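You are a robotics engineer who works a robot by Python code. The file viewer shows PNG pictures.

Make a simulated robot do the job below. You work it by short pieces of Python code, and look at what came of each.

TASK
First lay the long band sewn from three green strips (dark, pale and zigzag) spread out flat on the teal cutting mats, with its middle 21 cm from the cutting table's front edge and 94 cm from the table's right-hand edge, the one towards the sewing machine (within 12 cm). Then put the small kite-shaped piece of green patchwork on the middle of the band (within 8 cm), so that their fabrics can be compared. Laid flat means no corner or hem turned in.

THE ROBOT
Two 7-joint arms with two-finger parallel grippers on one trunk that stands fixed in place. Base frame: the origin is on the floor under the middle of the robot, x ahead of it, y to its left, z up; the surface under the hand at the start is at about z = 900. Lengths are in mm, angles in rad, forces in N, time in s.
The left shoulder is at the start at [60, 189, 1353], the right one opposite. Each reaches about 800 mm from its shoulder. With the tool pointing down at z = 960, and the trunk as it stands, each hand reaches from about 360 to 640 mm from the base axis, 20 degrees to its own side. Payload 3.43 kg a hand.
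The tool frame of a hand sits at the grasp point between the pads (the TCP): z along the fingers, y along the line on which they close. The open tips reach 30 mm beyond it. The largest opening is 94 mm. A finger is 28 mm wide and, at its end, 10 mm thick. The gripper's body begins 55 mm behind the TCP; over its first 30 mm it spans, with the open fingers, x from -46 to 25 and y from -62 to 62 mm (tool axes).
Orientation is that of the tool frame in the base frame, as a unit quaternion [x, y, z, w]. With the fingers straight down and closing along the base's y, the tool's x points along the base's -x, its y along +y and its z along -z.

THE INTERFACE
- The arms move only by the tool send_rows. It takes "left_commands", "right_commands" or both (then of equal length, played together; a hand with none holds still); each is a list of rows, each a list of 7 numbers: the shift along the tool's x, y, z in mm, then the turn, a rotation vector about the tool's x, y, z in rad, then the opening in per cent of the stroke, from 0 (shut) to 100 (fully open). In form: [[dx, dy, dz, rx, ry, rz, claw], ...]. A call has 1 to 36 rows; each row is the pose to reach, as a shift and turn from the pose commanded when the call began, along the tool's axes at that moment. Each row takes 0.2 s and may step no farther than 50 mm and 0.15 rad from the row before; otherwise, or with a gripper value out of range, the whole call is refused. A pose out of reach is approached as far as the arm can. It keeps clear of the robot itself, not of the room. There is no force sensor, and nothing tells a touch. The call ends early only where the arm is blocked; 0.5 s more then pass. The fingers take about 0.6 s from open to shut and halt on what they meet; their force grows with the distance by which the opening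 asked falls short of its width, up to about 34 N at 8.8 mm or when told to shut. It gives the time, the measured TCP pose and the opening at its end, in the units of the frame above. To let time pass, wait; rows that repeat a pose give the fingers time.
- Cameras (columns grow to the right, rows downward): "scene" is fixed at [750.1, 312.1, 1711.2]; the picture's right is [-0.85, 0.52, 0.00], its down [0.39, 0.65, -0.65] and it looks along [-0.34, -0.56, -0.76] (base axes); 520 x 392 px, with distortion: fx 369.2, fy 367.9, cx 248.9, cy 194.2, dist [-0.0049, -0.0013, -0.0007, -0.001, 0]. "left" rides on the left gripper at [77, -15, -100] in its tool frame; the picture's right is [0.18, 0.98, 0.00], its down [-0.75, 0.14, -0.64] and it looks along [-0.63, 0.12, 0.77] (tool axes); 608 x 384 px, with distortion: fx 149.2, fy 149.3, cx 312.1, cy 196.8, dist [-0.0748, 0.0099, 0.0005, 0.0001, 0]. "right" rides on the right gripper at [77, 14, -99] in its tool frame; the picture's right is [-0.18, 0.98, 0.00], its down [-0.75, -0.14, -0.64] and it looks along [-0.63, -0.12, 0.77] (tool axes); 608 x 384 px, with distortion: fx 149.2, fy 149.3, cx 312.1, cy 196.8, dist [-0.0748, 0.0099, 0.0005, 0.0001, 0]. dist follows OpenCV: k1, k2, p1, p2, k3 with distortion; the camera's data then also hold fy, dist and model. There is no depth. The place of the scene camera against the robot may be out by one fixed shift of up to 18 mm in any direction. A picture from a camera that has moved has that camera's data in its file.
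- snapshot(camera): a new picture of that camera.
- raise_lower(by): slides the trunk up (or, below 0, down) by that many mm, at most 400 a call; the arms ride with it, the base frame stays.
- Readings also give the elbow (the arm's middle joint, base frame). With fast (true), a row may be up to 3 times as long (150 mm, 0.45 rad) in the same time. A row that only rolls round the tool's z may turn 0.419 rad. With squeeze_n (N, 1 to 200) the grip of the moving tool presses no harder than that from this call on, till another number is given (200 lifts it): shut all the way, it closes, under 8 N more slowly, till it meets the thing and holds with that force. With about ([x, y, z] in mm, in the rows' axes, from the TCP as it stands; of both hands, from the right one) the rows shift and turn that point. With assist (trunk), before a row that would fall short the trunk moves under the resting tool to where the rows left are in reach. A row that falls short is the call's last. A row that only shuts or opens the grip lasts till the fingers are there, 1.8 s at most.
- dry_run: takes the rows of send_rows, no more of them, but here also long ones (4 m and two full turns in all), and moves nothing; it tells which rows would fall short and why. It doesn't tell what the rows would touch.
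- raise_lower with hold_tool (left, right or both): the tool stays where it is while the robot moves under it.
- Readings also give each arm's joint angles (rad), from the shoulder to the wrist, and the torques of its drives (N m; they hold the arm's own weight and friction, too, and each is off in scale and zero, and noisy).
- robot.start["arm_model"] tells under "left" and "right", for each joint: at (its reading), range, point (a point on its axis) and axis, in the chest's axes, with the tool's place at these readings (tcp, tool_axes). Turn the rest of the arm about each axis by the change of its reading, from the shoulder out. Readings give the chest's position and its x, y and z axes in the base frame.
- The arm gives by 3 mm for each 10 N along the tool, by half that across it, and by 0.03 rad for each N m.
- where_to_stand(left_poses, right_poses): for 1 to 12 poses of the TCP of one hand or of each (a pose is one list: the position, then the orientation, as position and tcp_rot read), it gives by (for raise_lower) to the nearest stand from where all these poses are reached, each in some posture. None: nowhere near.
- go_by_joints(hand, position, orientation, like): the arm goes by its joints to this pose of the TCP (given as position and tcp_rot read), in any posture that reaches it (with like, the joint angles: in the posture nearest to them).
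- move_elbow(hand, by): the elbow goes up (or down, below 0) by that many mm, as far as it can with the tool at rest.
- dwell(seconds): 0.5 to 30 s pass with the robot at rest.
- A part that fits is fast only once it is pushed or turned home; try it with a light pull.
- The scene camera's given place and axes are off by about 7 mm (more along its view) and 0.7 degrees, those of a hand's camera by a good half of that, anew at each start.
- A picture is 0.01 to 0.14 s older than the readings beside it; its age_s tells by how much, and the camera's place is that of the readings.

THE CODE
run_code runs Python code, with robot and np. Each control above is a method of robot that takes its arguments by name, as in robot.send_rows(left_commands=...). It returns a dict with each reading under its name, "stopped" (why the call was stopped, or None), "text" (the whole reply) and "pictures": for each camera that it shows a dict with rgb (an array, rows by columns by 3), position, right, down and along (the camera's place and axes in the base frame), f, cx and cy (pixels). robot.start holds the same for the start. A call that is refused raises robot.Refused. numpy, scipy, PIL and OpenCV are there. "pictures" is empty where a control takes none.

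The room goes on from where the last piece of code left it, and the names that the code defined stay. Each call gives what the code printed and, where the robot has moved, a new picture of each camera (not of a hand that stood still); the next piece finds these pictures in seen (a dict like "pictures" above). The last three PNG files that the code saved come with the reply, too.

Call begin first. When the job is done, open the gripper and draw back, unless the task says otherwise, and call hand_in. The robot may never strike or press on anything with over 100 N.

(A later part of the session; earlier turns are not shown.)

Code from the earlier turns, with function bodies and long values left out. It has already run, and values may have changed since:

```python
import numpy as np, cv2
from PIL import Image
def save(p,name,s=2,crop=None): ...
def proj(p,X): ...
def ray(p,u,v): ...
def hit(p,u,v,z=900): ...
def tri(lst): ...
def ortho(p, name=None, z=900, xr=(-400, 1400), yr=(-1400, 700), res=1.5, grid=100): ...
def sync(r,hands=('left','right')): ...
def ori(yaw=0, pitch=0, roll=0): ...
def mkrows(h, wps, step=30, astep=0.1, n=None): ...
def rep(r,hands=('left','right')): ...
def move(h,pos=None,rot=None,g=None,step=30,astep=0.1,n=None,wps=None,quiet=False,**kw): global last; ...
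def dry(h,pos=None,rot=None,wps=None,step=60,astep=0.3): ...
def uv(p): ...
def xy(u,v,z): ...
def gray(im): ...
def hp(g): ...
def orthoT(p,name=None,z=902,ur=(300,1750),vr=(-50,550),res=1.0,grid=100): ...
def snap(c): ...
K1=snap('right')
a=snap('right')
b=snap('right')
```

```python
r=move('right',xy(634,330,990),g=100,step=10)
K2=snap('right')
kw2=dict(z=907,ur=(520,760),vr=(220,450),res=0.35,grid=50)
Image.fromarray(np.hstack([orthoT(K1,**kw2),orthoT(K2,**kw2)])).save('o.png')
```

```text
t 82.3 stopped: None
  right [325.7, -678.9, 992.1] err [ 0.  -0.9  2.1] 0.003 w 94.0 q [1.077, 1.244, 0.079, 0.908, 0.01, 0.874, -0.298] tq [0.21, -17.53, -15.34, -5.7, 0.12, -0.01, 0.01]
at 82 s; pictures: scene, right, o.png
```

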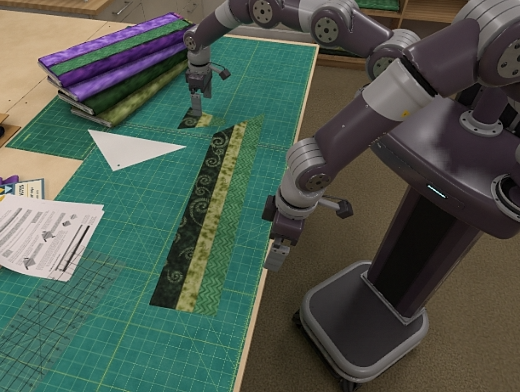

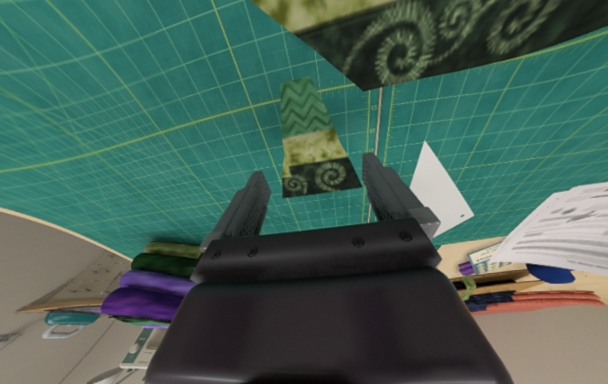

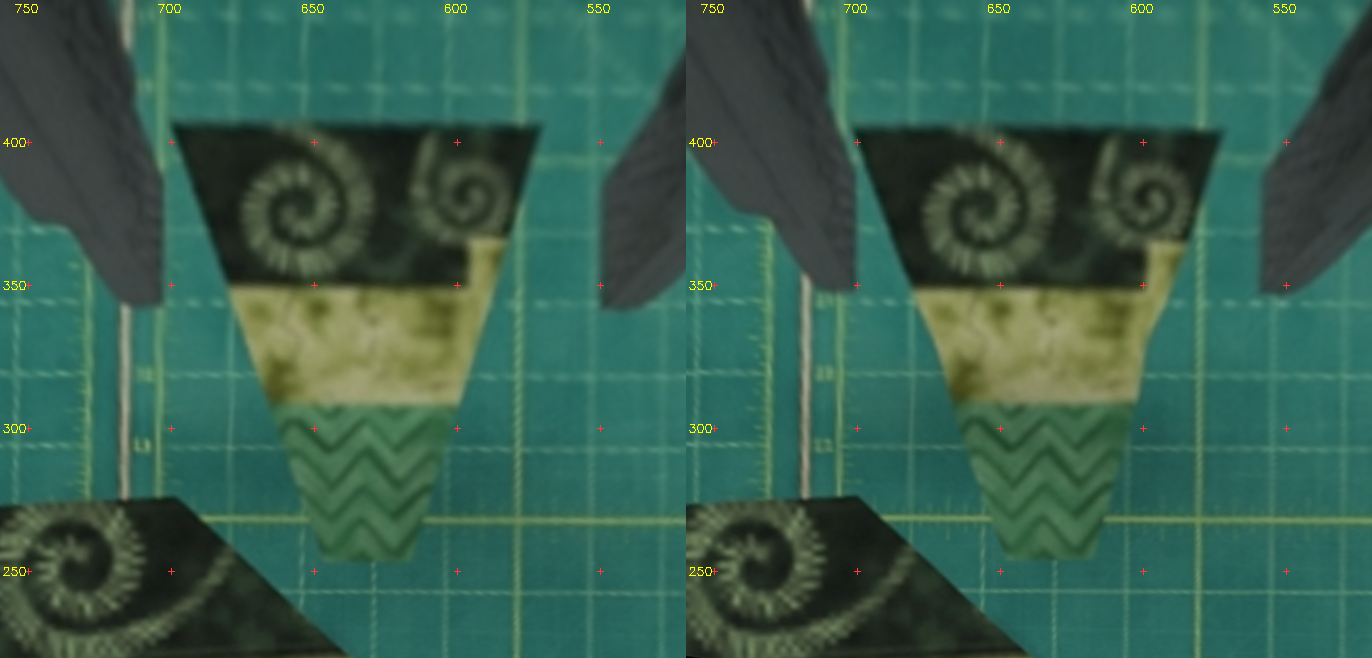

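```python
dry('right',wps=[(xy(632,330,990),ori(-135),None),(xy(632,330,927),None,None)])
r=move('right',xy(632,330,975),ori(-135),g=86,astep=0.14)
r=move('right',xy(632,330,945),step=10)
save(snap('right'),'a.png',4,(160,30,470,260))
```

```text
every row is in reach
t 85.4 stopped: None
  right [324.9, -679.6, 975.9] err [ 0.7 -0.1  0.9] 0.007 w 81.0 q [1.075, 1.323, 0.063, 0.817, -0.007, 0.939, 1.288] tq [0.08, -17.85, -15.33, -5.78, 0.09, -0.07, -0.03]
t 86.6 stopped: None
  right [323.5, -679.3, 945.7] err [-0.7  0.2  0.7] 0.003 w 81.0 q [1.077, 1.398, 0.065, 0.768, -0.002, 0.908, 1.281] tq [-0.45, -18.52, -14.93, -5.56, 0.08, -0.14, 0.06]
at 87 s; pictures: scene, right, a.png
```

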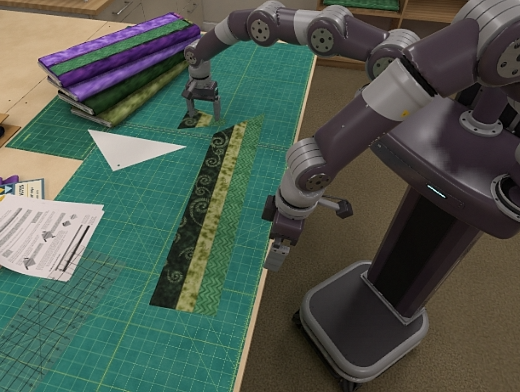

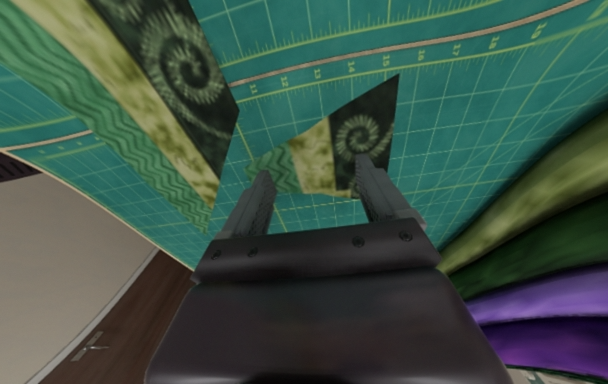

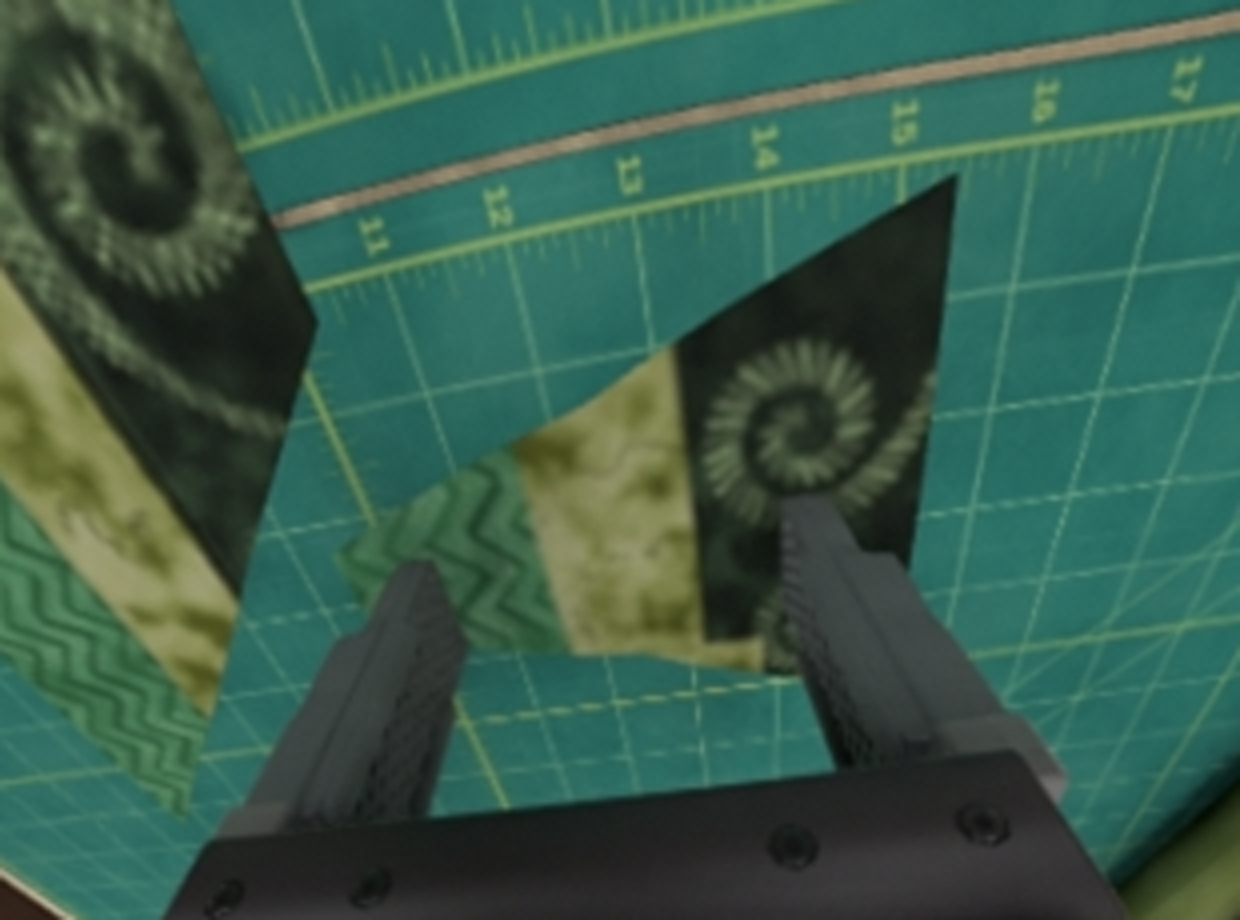

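```python
for z in (938,934,932,930.5,929):
    r=move('right',xy(632,330,z),quiet=True)
    e=r['right_position'][2]-z
    print(z,r['right_position'],uv(r['right_position']),round(e,1),r['right_joint torques'])
    if e>2.0 and r['right_joint torques'][1]>-16.: break
r=move('right',g=70,n=2)
save(snap('right'),'a.png',4,(160,30,470,260))
r=move('right',g=52,n=2)
save(snap('right'),'b.png',4,(160,30,470,260))
```

```text
938 [323.4, -678.9, 937.9] [631.8 329. ] -0.1 [-0.06, -18.65, -14.87, -5.34, 0.1, -0.16, 0.0]
934 [324.6, -679.8, 934.5] [632.  330.5] 0.5 [-0.01, -18.42, -14.66, -5.38, 0.1, -0.16, 0.05]
932 [323.5, -679.1, 932.9] [631.7 329.2] 0.9 [0.74, -17.67, -14.82, -5.71, 0.08, -0.06, -0.01]
930.5 [323.6, -678.9, 932.8] [631.9 329.2] 2.3 [-0.08, -16.06, -13.2, -4.7, 0.02, 0.03, 0.06]
929 [323.6, -678.9, 932.8] [631.9 329.2] 3.8 [0.08, -14.93, -10.84, -3.61, 0.17, -0.34, 0.02]
t 90.3 stopped: None
  right [323.8, -678.8, 932.8] err [-0.4  0.7  3.8] 0.005 w 65.2 q [1.077, 1.454, 0.049, 0.719, -0.003, 0.916, 1.281] tq [-0.4, -14.79, -11.11, -3.69, 0.19, -0.13, 0.04]
t 91.3 stopped: None
  right [323.7, -679.0, 932.8] err [-0.5  0.5  3.8] 0.003 w 49.0 q [1.077, 1.454, 0.049, 0.719, -0.002, 0.916, 1.281] tq [-0.08, -14.87, -11.32, -3.73, 0.17, -0.16, 0.03]
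at 91 s; pictures: scene, right, a.png, b.png
```

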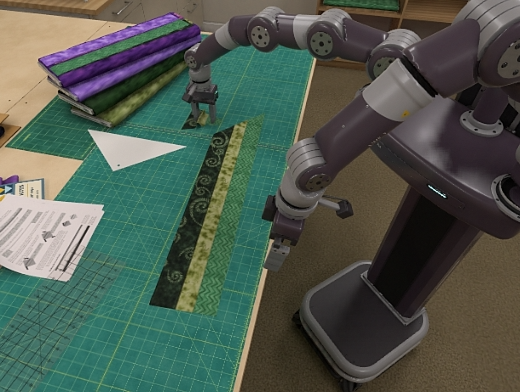

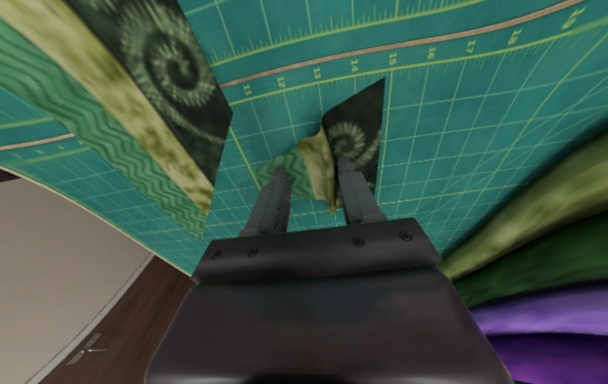

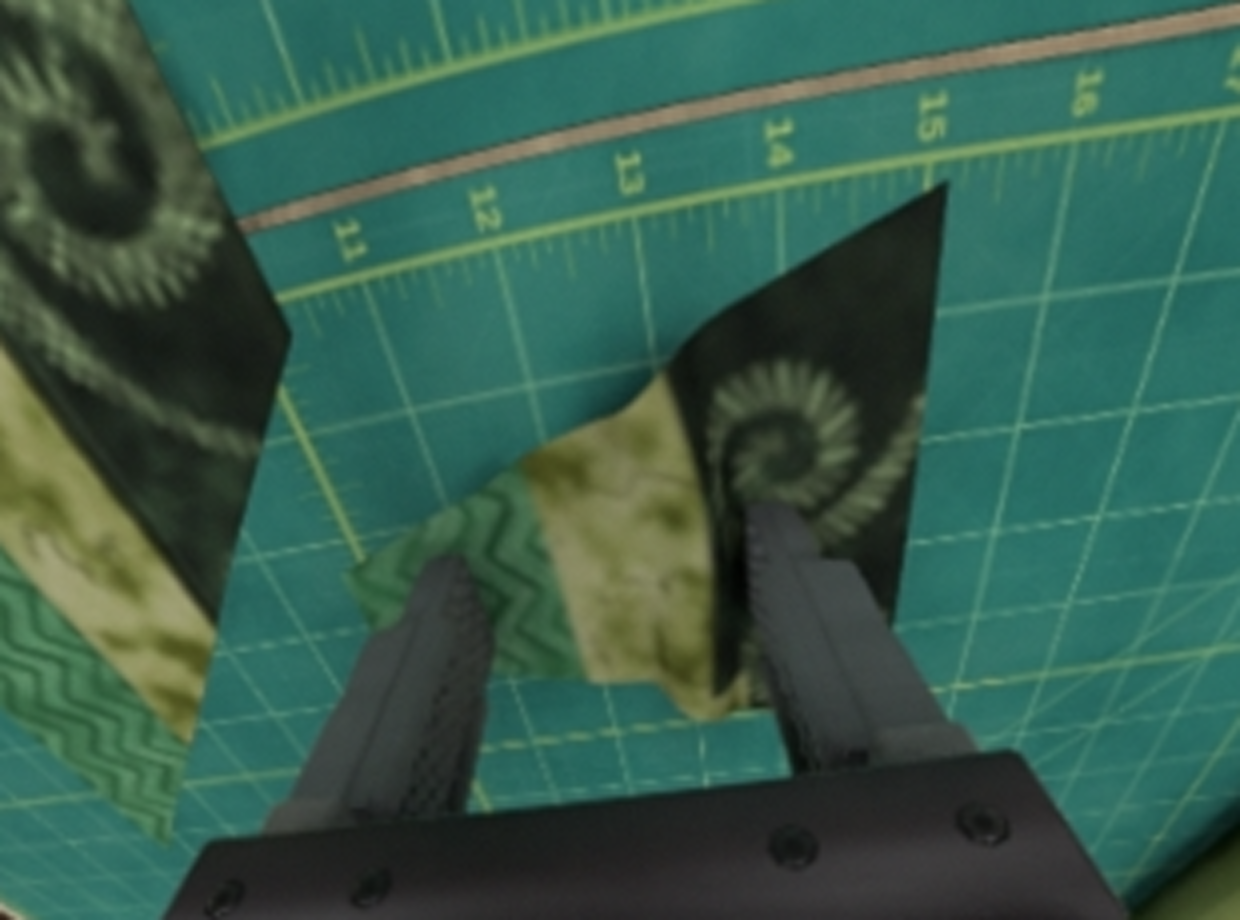

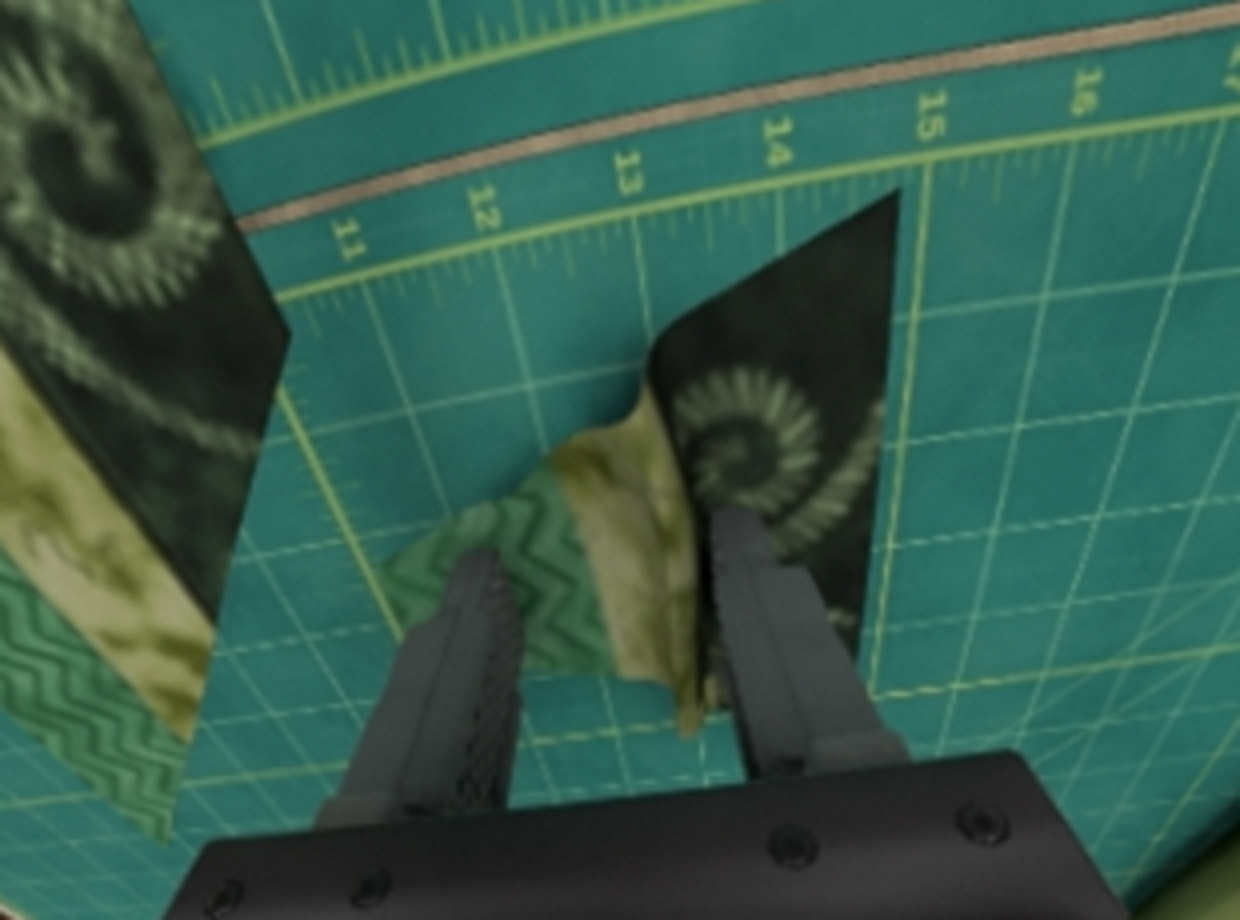

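```python
r=move('right',g=25,n=3)
a=snap('right')
r=move('right',wps=[(None,None,0),(None,None,0)],n=[3,2])
b=snap('right')
r=move('right',xy(632,330,950),step=4)
c=snap('right')
def crop(p,box,s): return cv2.resize(p['rgb'][box[1]:box[3],box[0]:box[2]],None,fx=s,fy=s,interpolation=cv2.INTER_CUBIC)
Image.fromarray(np.hstack([crop(q,(230,50,410,240),3) for q in (a,b,c)])).save('a.png')
save(snap('scene'),'s.png',8,(160,70,280,160))
```

```text
t 92.7 stopped: None
  right [323.8, -678.8, 932.8] err [-0.4  0.7  3.8] 0.006 w 22.6 q [1.077, 1.452, 0.051, 0.721, -0.002, 0.915, 1.281] tq [-0.36, -14.67, -11.38, -4.01, 0.17, -0.14, 0.05]
t 99.1 stopped: None
  right [323.9, -679.2, 932.8] err [-0.3  0.3  3.8] 0.003 w 2.3 q [1.079, 1.456, 0.049, 0.717, 0.0, 0.916, 1.279] tq [-0.42, -14.8, -11.41, -3.81, 0.15, -0.11, 0.03]
t 100.7 stopped: None
  right [324.0, -679.3, 952.1] err [-0.2  0.2  2.1] 0.003 w 2.3 q [1.077, 1.384, 0.066, 0.773, -0.002, 0.916, 1.279] tq [0.08, -17.72, -15.54, -5.91, 0.09, 0.04, 0.0]
at 101 s; pictures: scene, right, a.png, s.png
```

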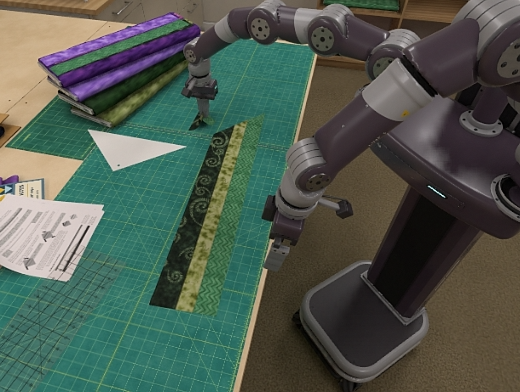

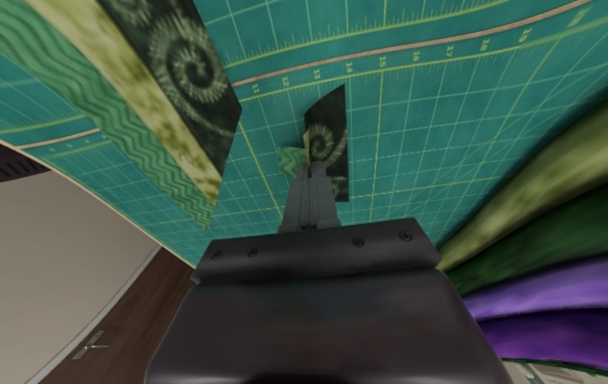

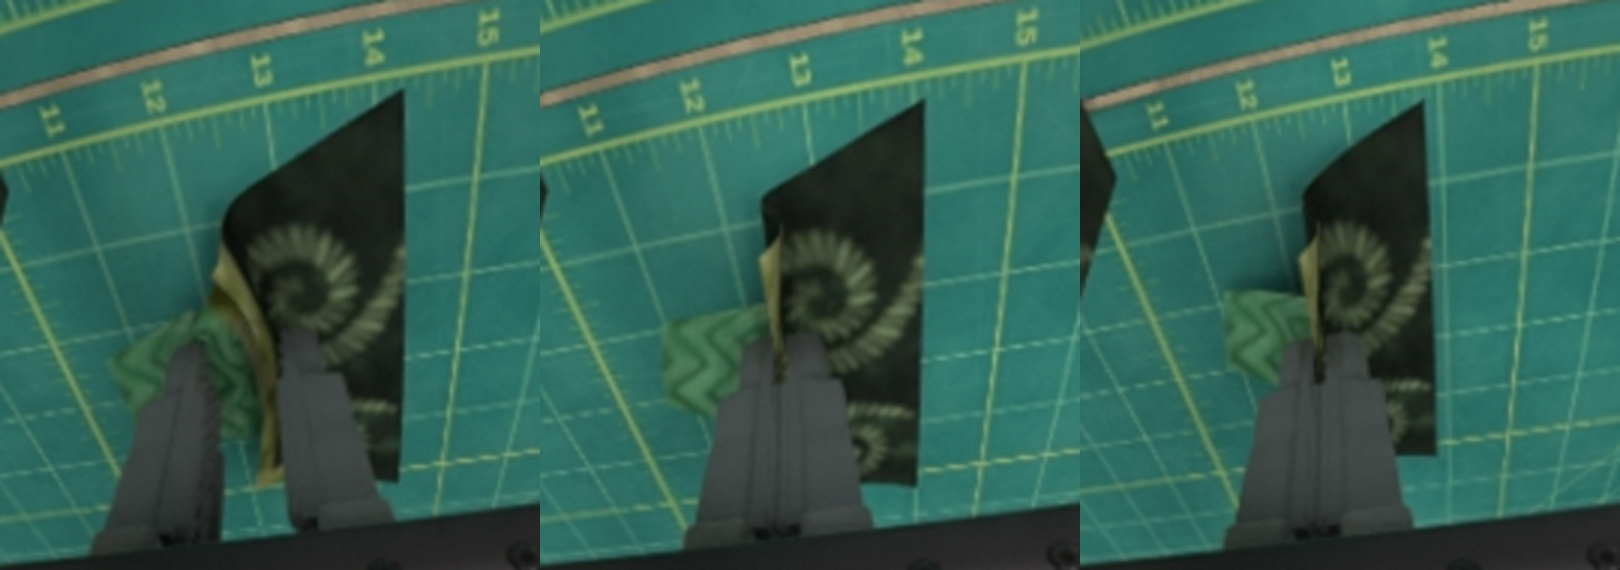

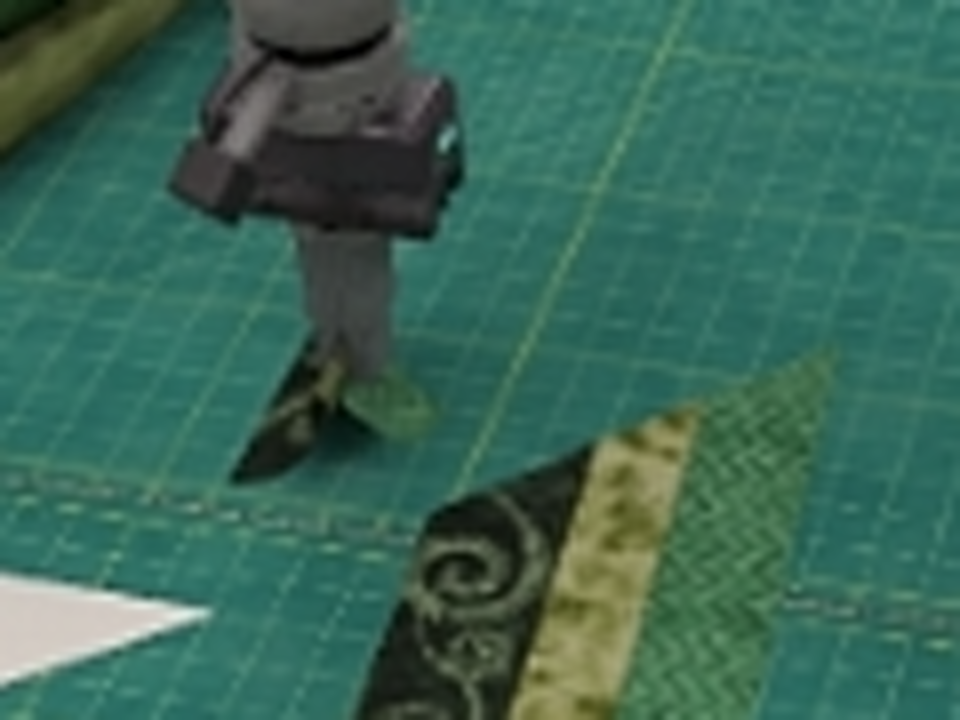

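```python
r=move('right',xy(632,320,1010),step=8)
a=snap('right')
dry('right',xy(938,184,1010),ori(-41.7))
r=move('right',xy(938,184,1010),ori(-41.7),step=14,astep=0.06)
b=snap('right')
Image.fromarray(np.hstack([crop(q,(230,50,410,240),4) for q in (a,b)])).save('a.png')
save(snap('scene'),'s.png',6,(140,100,300,260))
```

```text
t 102.7 stopped: None
  right [316.9, -670.8, 1011.9] err [-0.3  1.6  1.9] 0.003 w 2.3 q [1.082, 1.169, 0.11, 0.944, -0.002, 0.915, 1.274] tq [-0.59, -18.12, -15.2, -5.45, 0.13, 0.05, 0.08]
every row is in reach
t 108.9 stopped: None
  right [435.8, -358.0, 1011.0] err [-1.6  1.8  1. ] 0.006 w 2.2 q [0.422, 0.705, 0.387, 1.588, -0.003, 0.463, 0.304] tq [-0.25, -13.58, -12.72, -3.89, 0.18, 0.07, -0.03]
at 109 s; pictures: scene, right, a.png, s.png
```

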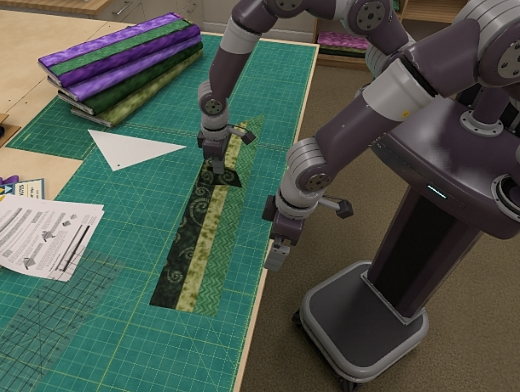

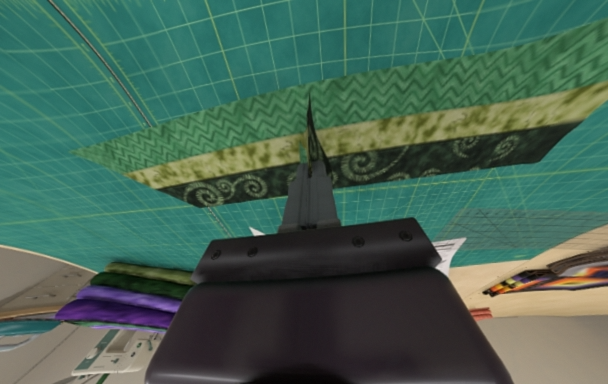

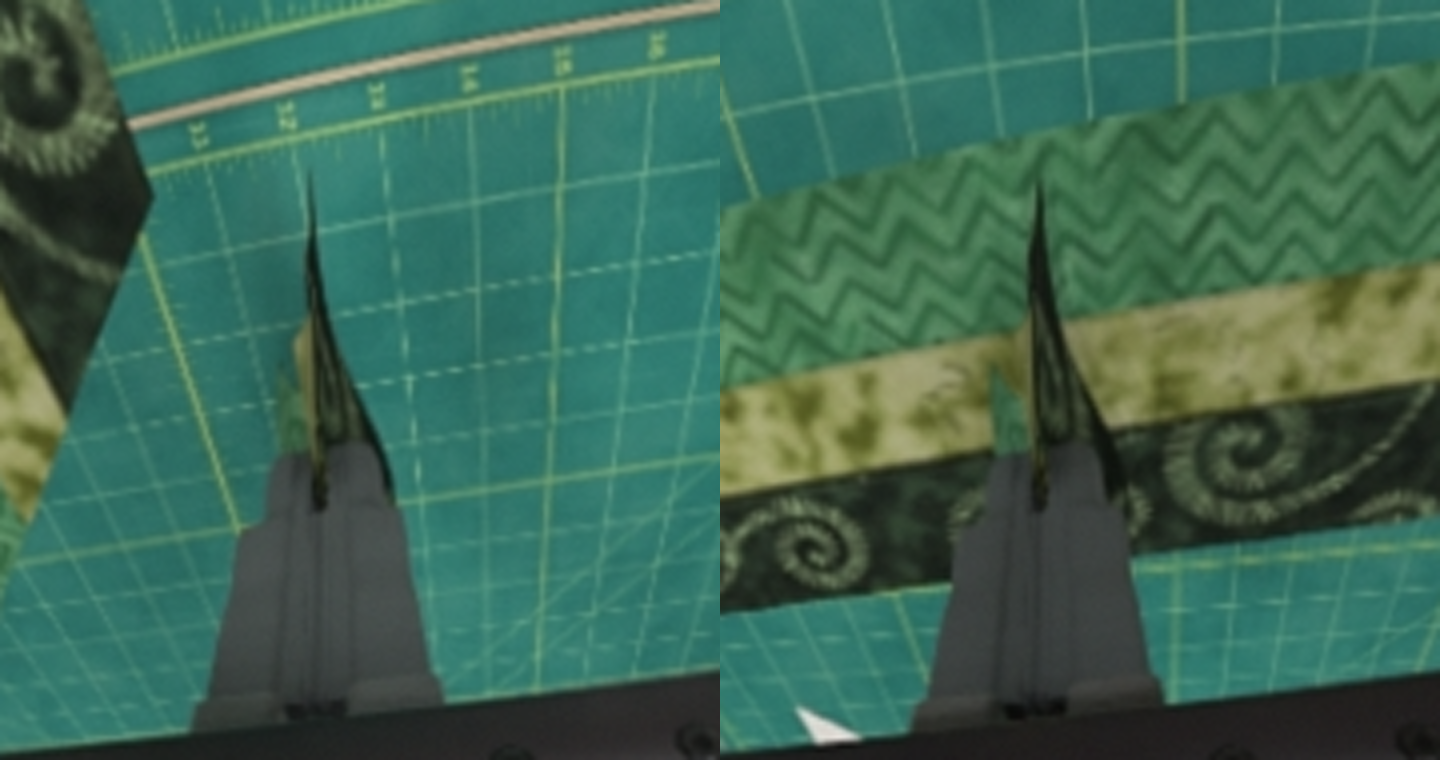

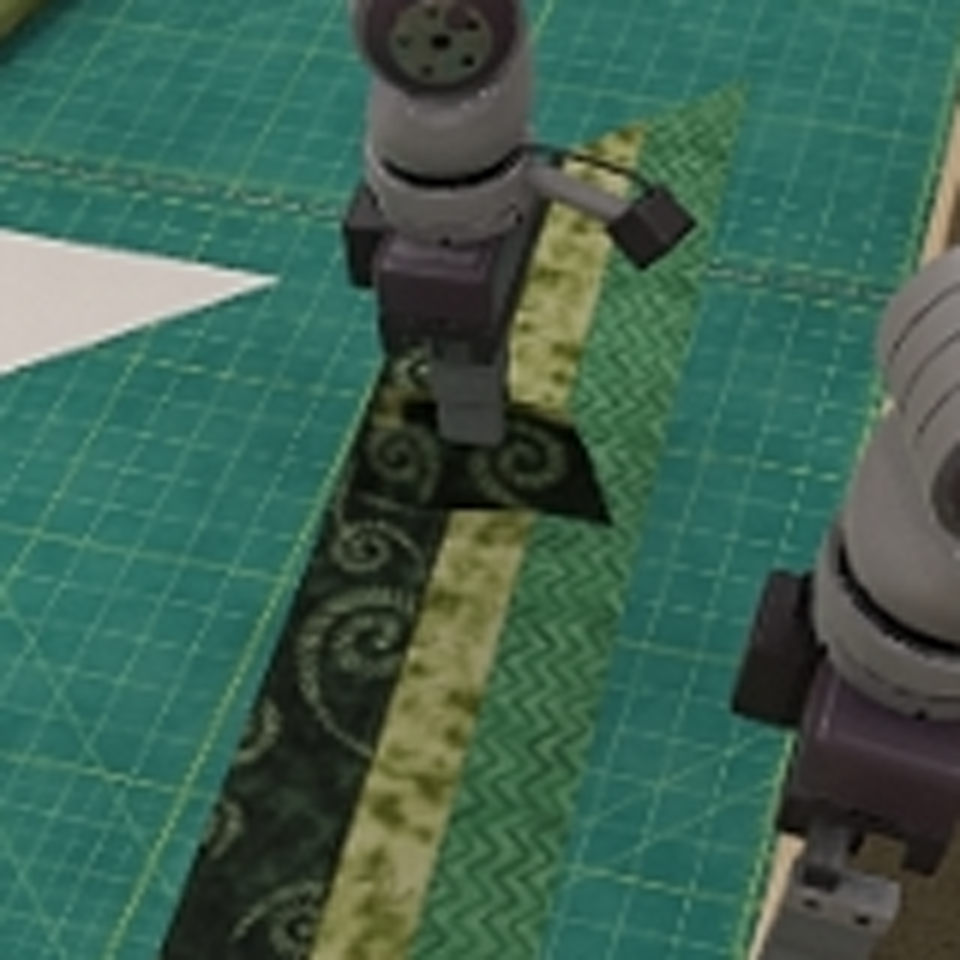

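```python
ims=[]
r=move('right',xy(938,186,972),step=8,quiet=True); ims.append(snap('right'))
for z in (965,960,955):
    r=move('right',xy(938,186,z),step=3,quiet=True); ims.append(snap('right'))
rep(r,('right',))
Image.fromarray(np.hstack([crop(q,(260,70,370,220),4) for q in ims])).save('a.png')
save(snap('scene'),'s.png',8,(170,140,270,230))
save(snap('left'),'l.png',6,(60,100,260,240))
```

```text
t 113.4 stopped: None
  right [438.6, -361.2, 955.2] err [-0.2  0.1  0.2] 0.002 w 2.2 q [0.426, 0.855, 0.407, 1.504, -0.002, 0.372, 0.3] tq [0.18, -13.98, -12.19, -3.52, 0.05, -0.01, -0.03]
at 113 s; pictures: scene, right, a.png, s.png, l.png
```

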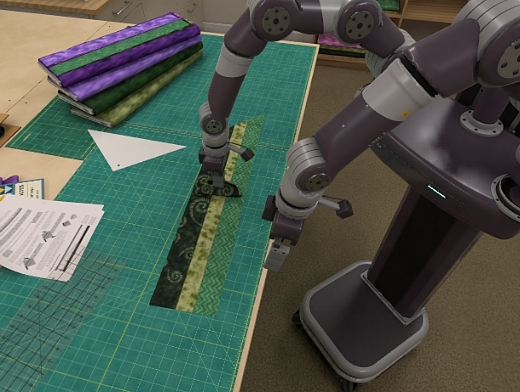

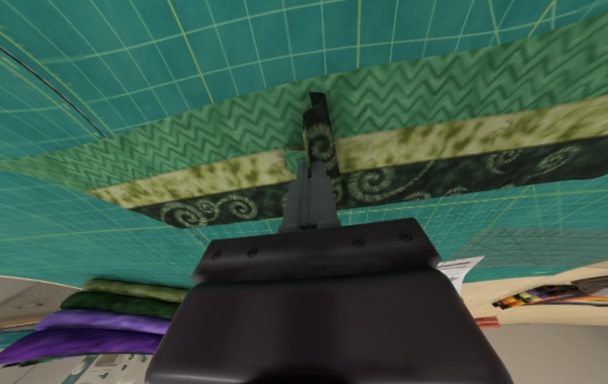

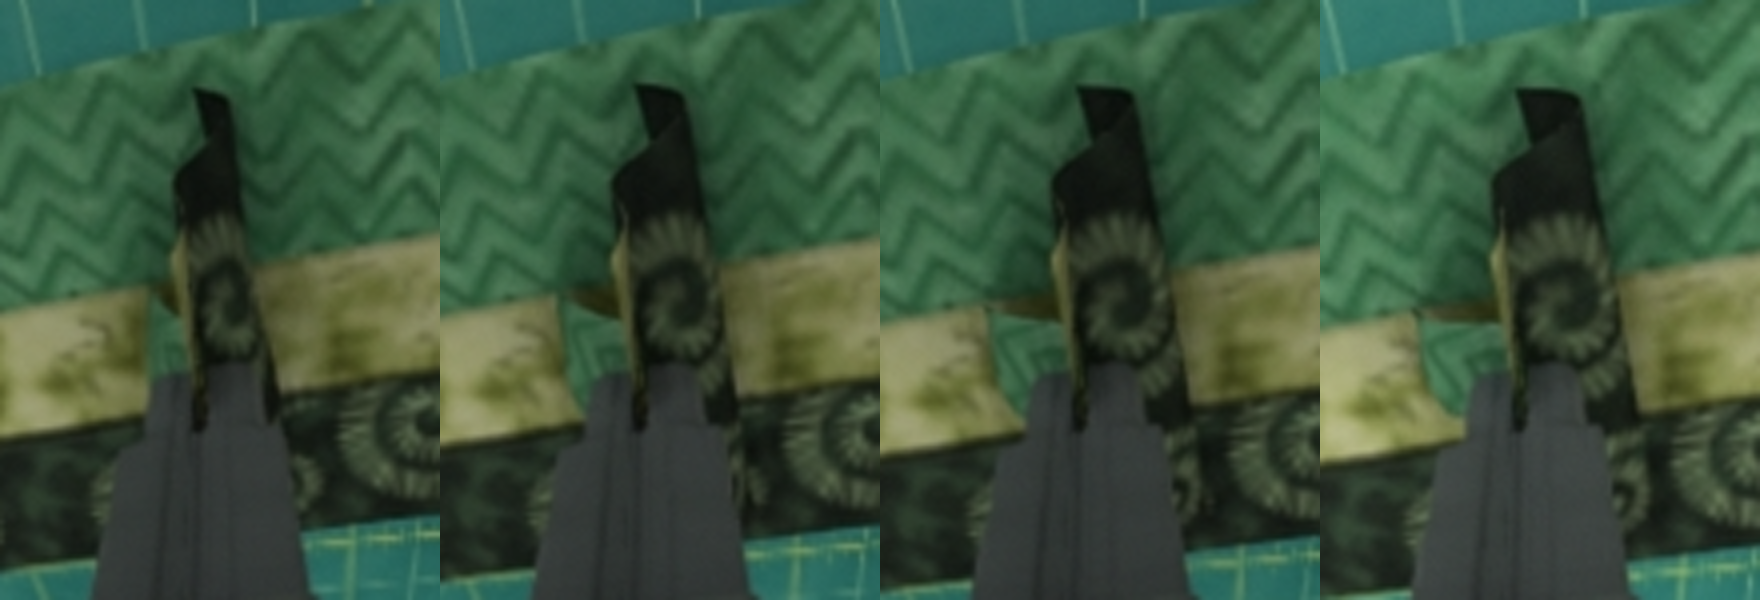

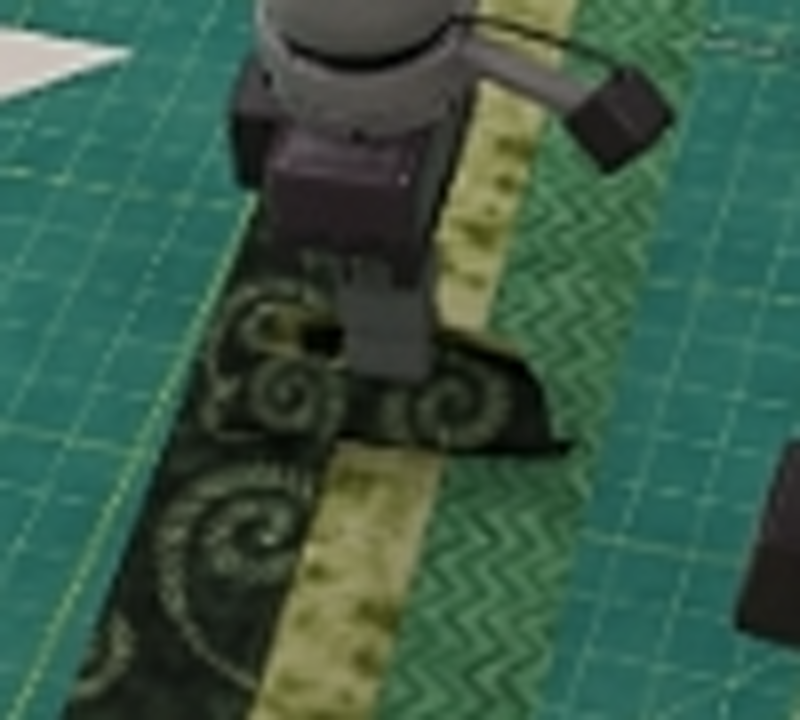

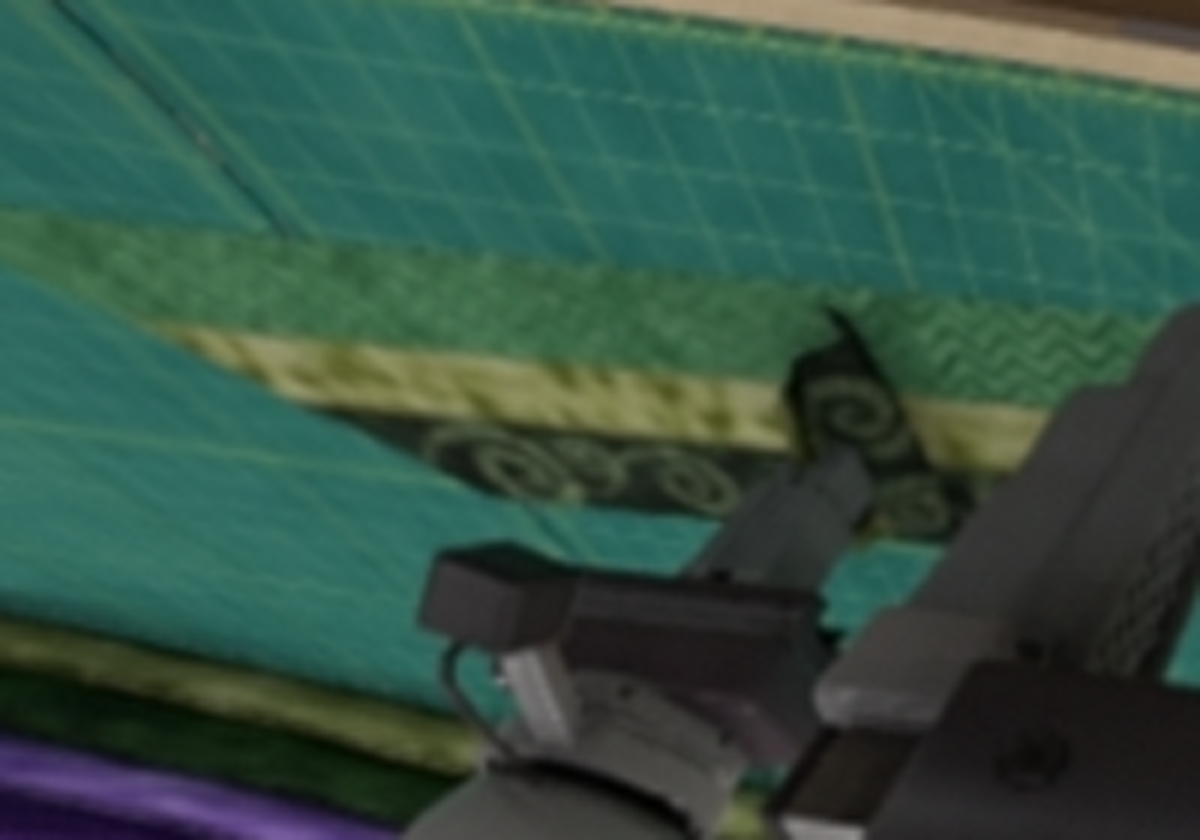

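```python
ims=[];sc=[]
def shot(): ims.append(snap('right')); sc.append(snap('scene'))
def sheet():
    Image.fromarray(np.hstack([crop(q,(255,70,380,225),3.2) for q in ims])).save('a.png')
    Image.fromarray(np.hstack([crop(q,(185,160,255,215),5.7) for q in sc])).save('s.png')
def bp(s,z,t=0):
    # point on the band's centre line, s along it
    return xy(s,186-(s-938)*0.0577+t,z)
r=move('right',bp(938,995),step=6,quiet=True)
r=move('right',bp(955,988),step=6,quiet=True); shot()
r=move('right',bp(950,980),step=3,quiet=True); shot()
r=move('right',bp(937,974),step=3,quiet=True); shot()
r=move('right',bp(918,970),step=3,quiet=True); shot()
rep(r,('right',)); sheet()
```

```text
t 121.0 stopped: None
  right [425.0, -375.5, 971.4] err [-0.5  0.7  1.4] 0.002 w 2.2 q [0.471, 0.806, 0.405, 1.555, -0.002, 0.374, 0.255] tq [-0.05, -13.76, -12.29, -3.72, 0.01, 0.03, 0.07]
at 121 s; pictures: scene, right, a.png, s.png
```

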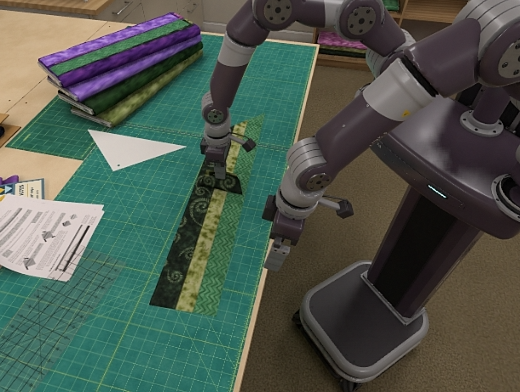

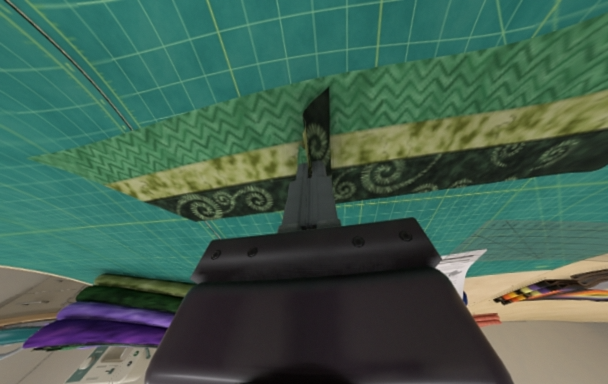

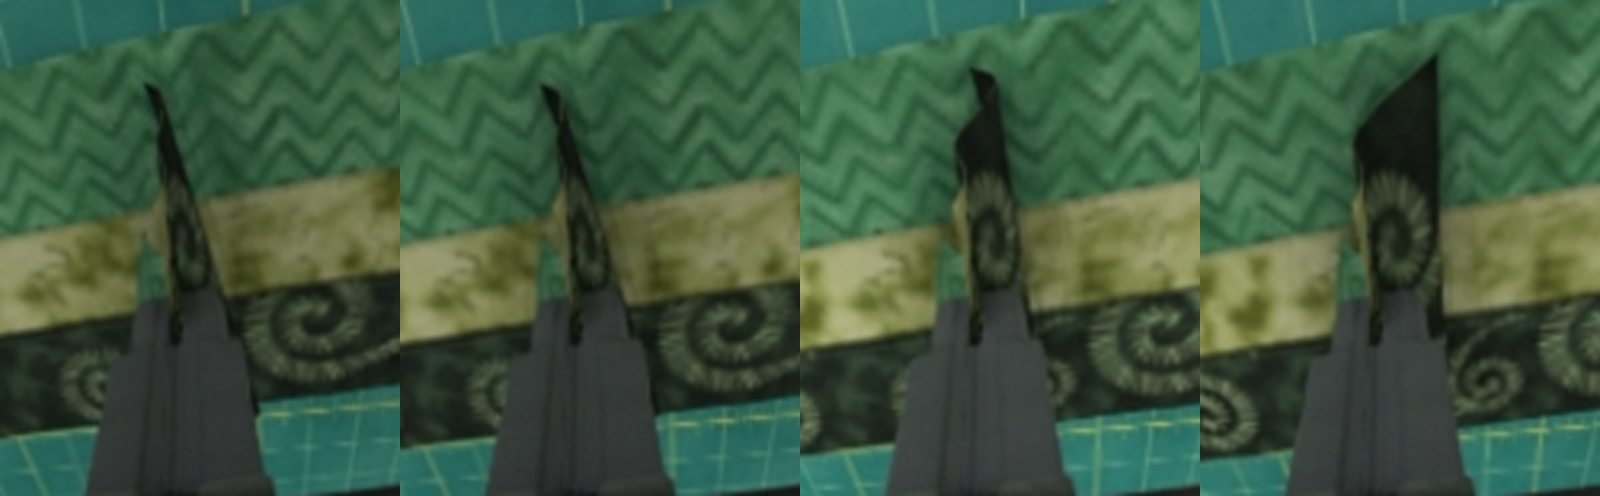

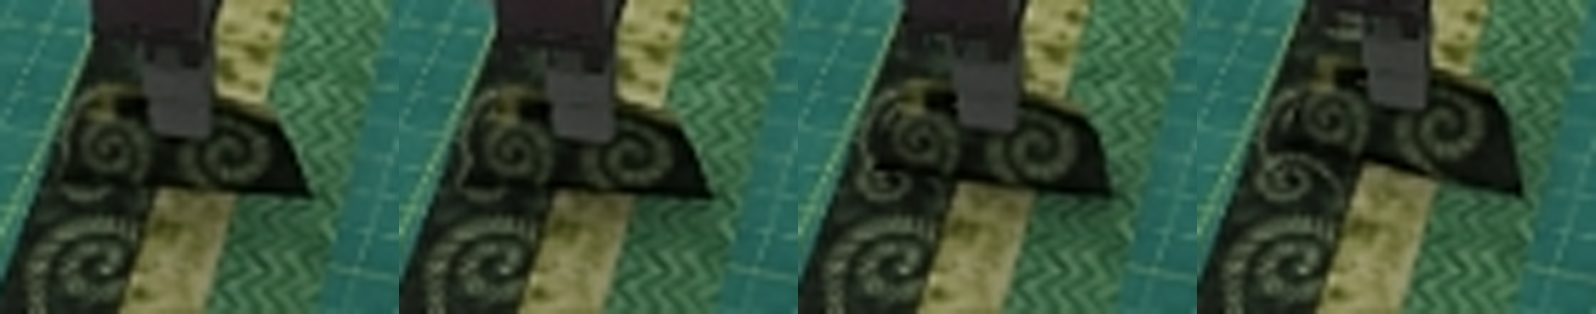

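```python
ims=[];sc=[]
r=move('right',bp(910,970,3),ori(-41.7,-6),step=3,astep=0.02,quiet=True); shot()
r=move('right',bp(898,968,3),step=3,quiet=True); shot()
r=move('right',bp(888,967,3),step=3,quiet=True); shot()
rep(r,('right',)); sheet()
save(snap('left'),'l.png',6,(60,100,260,240))
```

```text
t 124.9 stopped: None
  right [406.4, -400.3, 968.0] err [-1.2  0.5  1. ] 0.005 w 2.2 q [0.555, 0.862, 0.368, 1.492, 0.037, 0.52, 0.136] tq [0.19, -14.7, -12.16, -3.29, 0.11, 0.09, -0.02]
at 125 s; pictures: scene, right, a.png, s.png, l.png
```

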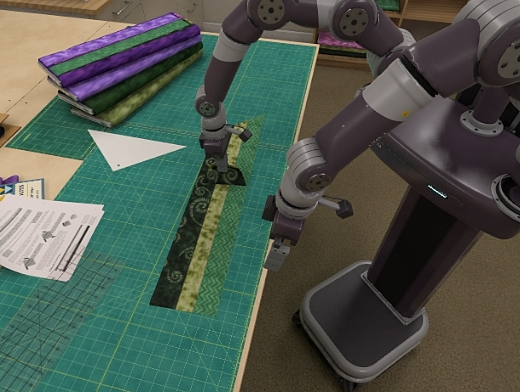

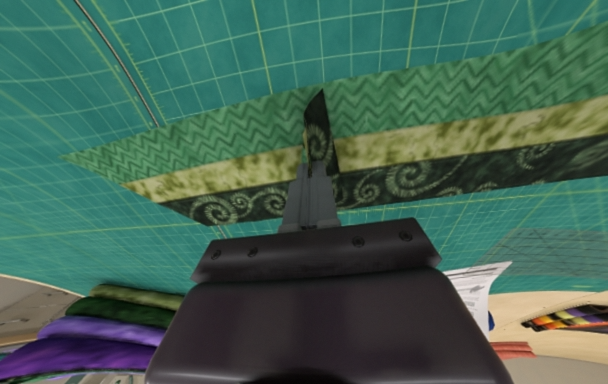

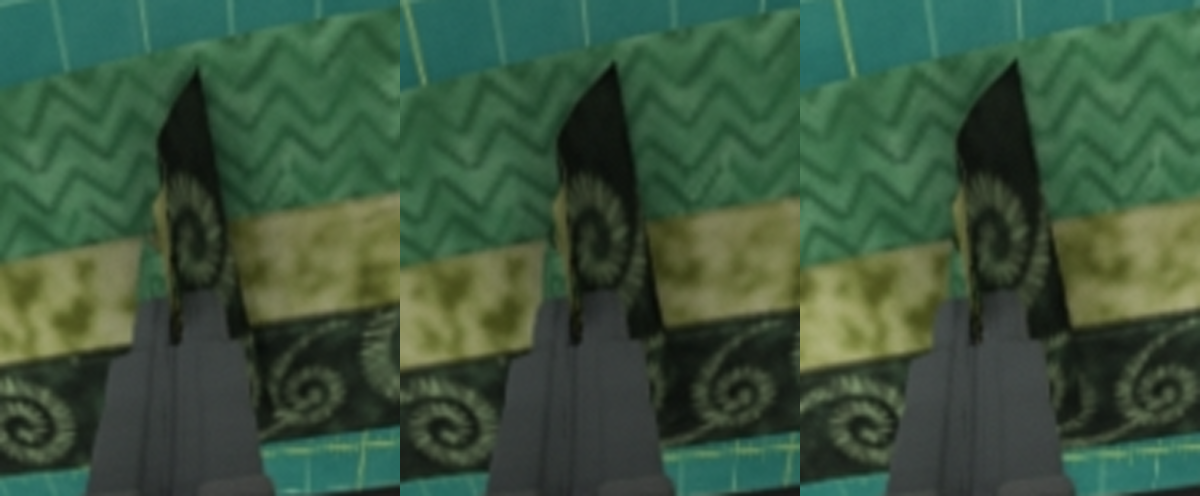

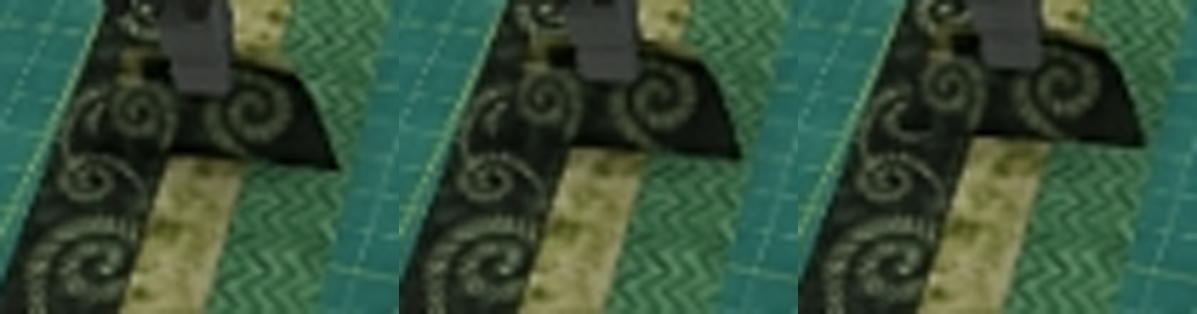

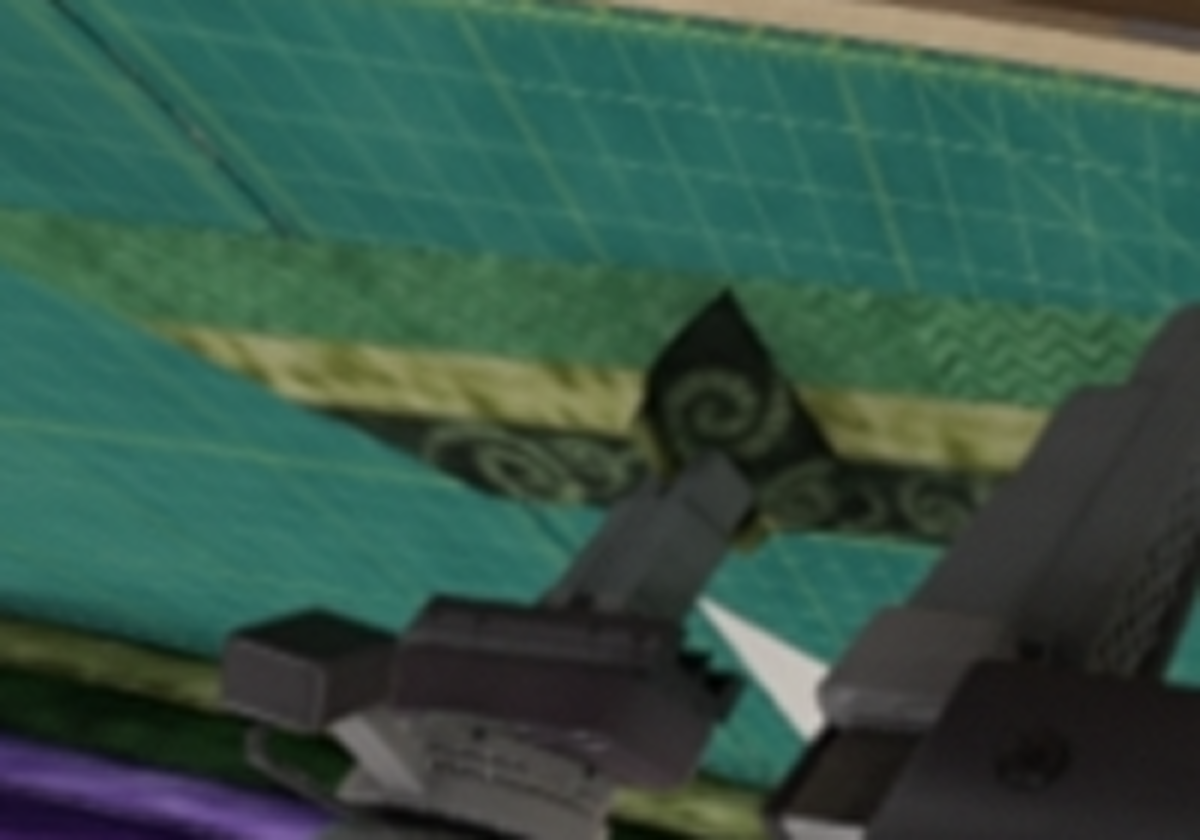

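```python
ims=[];sc=[]
r=move('right',bp(890,1005,3),step=6,quiet=True)
r=move('right',bp(975,1005,-8),ori(-41.7,14),step=10,astep=0.04,quiet=True); shot()
r=move('right',bp(955,985,-8),step=3,quiet=True); shot()
r=move('right',bp(935,976,-8),step=3,quiet=True); shot()
r=move('right',bp(918,969,-8),step=3,quiet=True); shot()
rep(r,('right',)); sheet()
save(snap('left'),'l.png',6,(60,100,260,240))
```

```text
t 135.6 stopped: None
  right [419.7, -369.6, 969.8] err [-0.1  1.   0.8] 0.008 w 2.2 q [0.431, 0.513, 0.89, 1.438, -0.784, 0.094, 1.068] tq [-0.19, -12.68, -11.67, -3.48, -0.01, -0.15, 0.04]
at 136 s; pictures: scene, right, a.png, s.png, l.png
```

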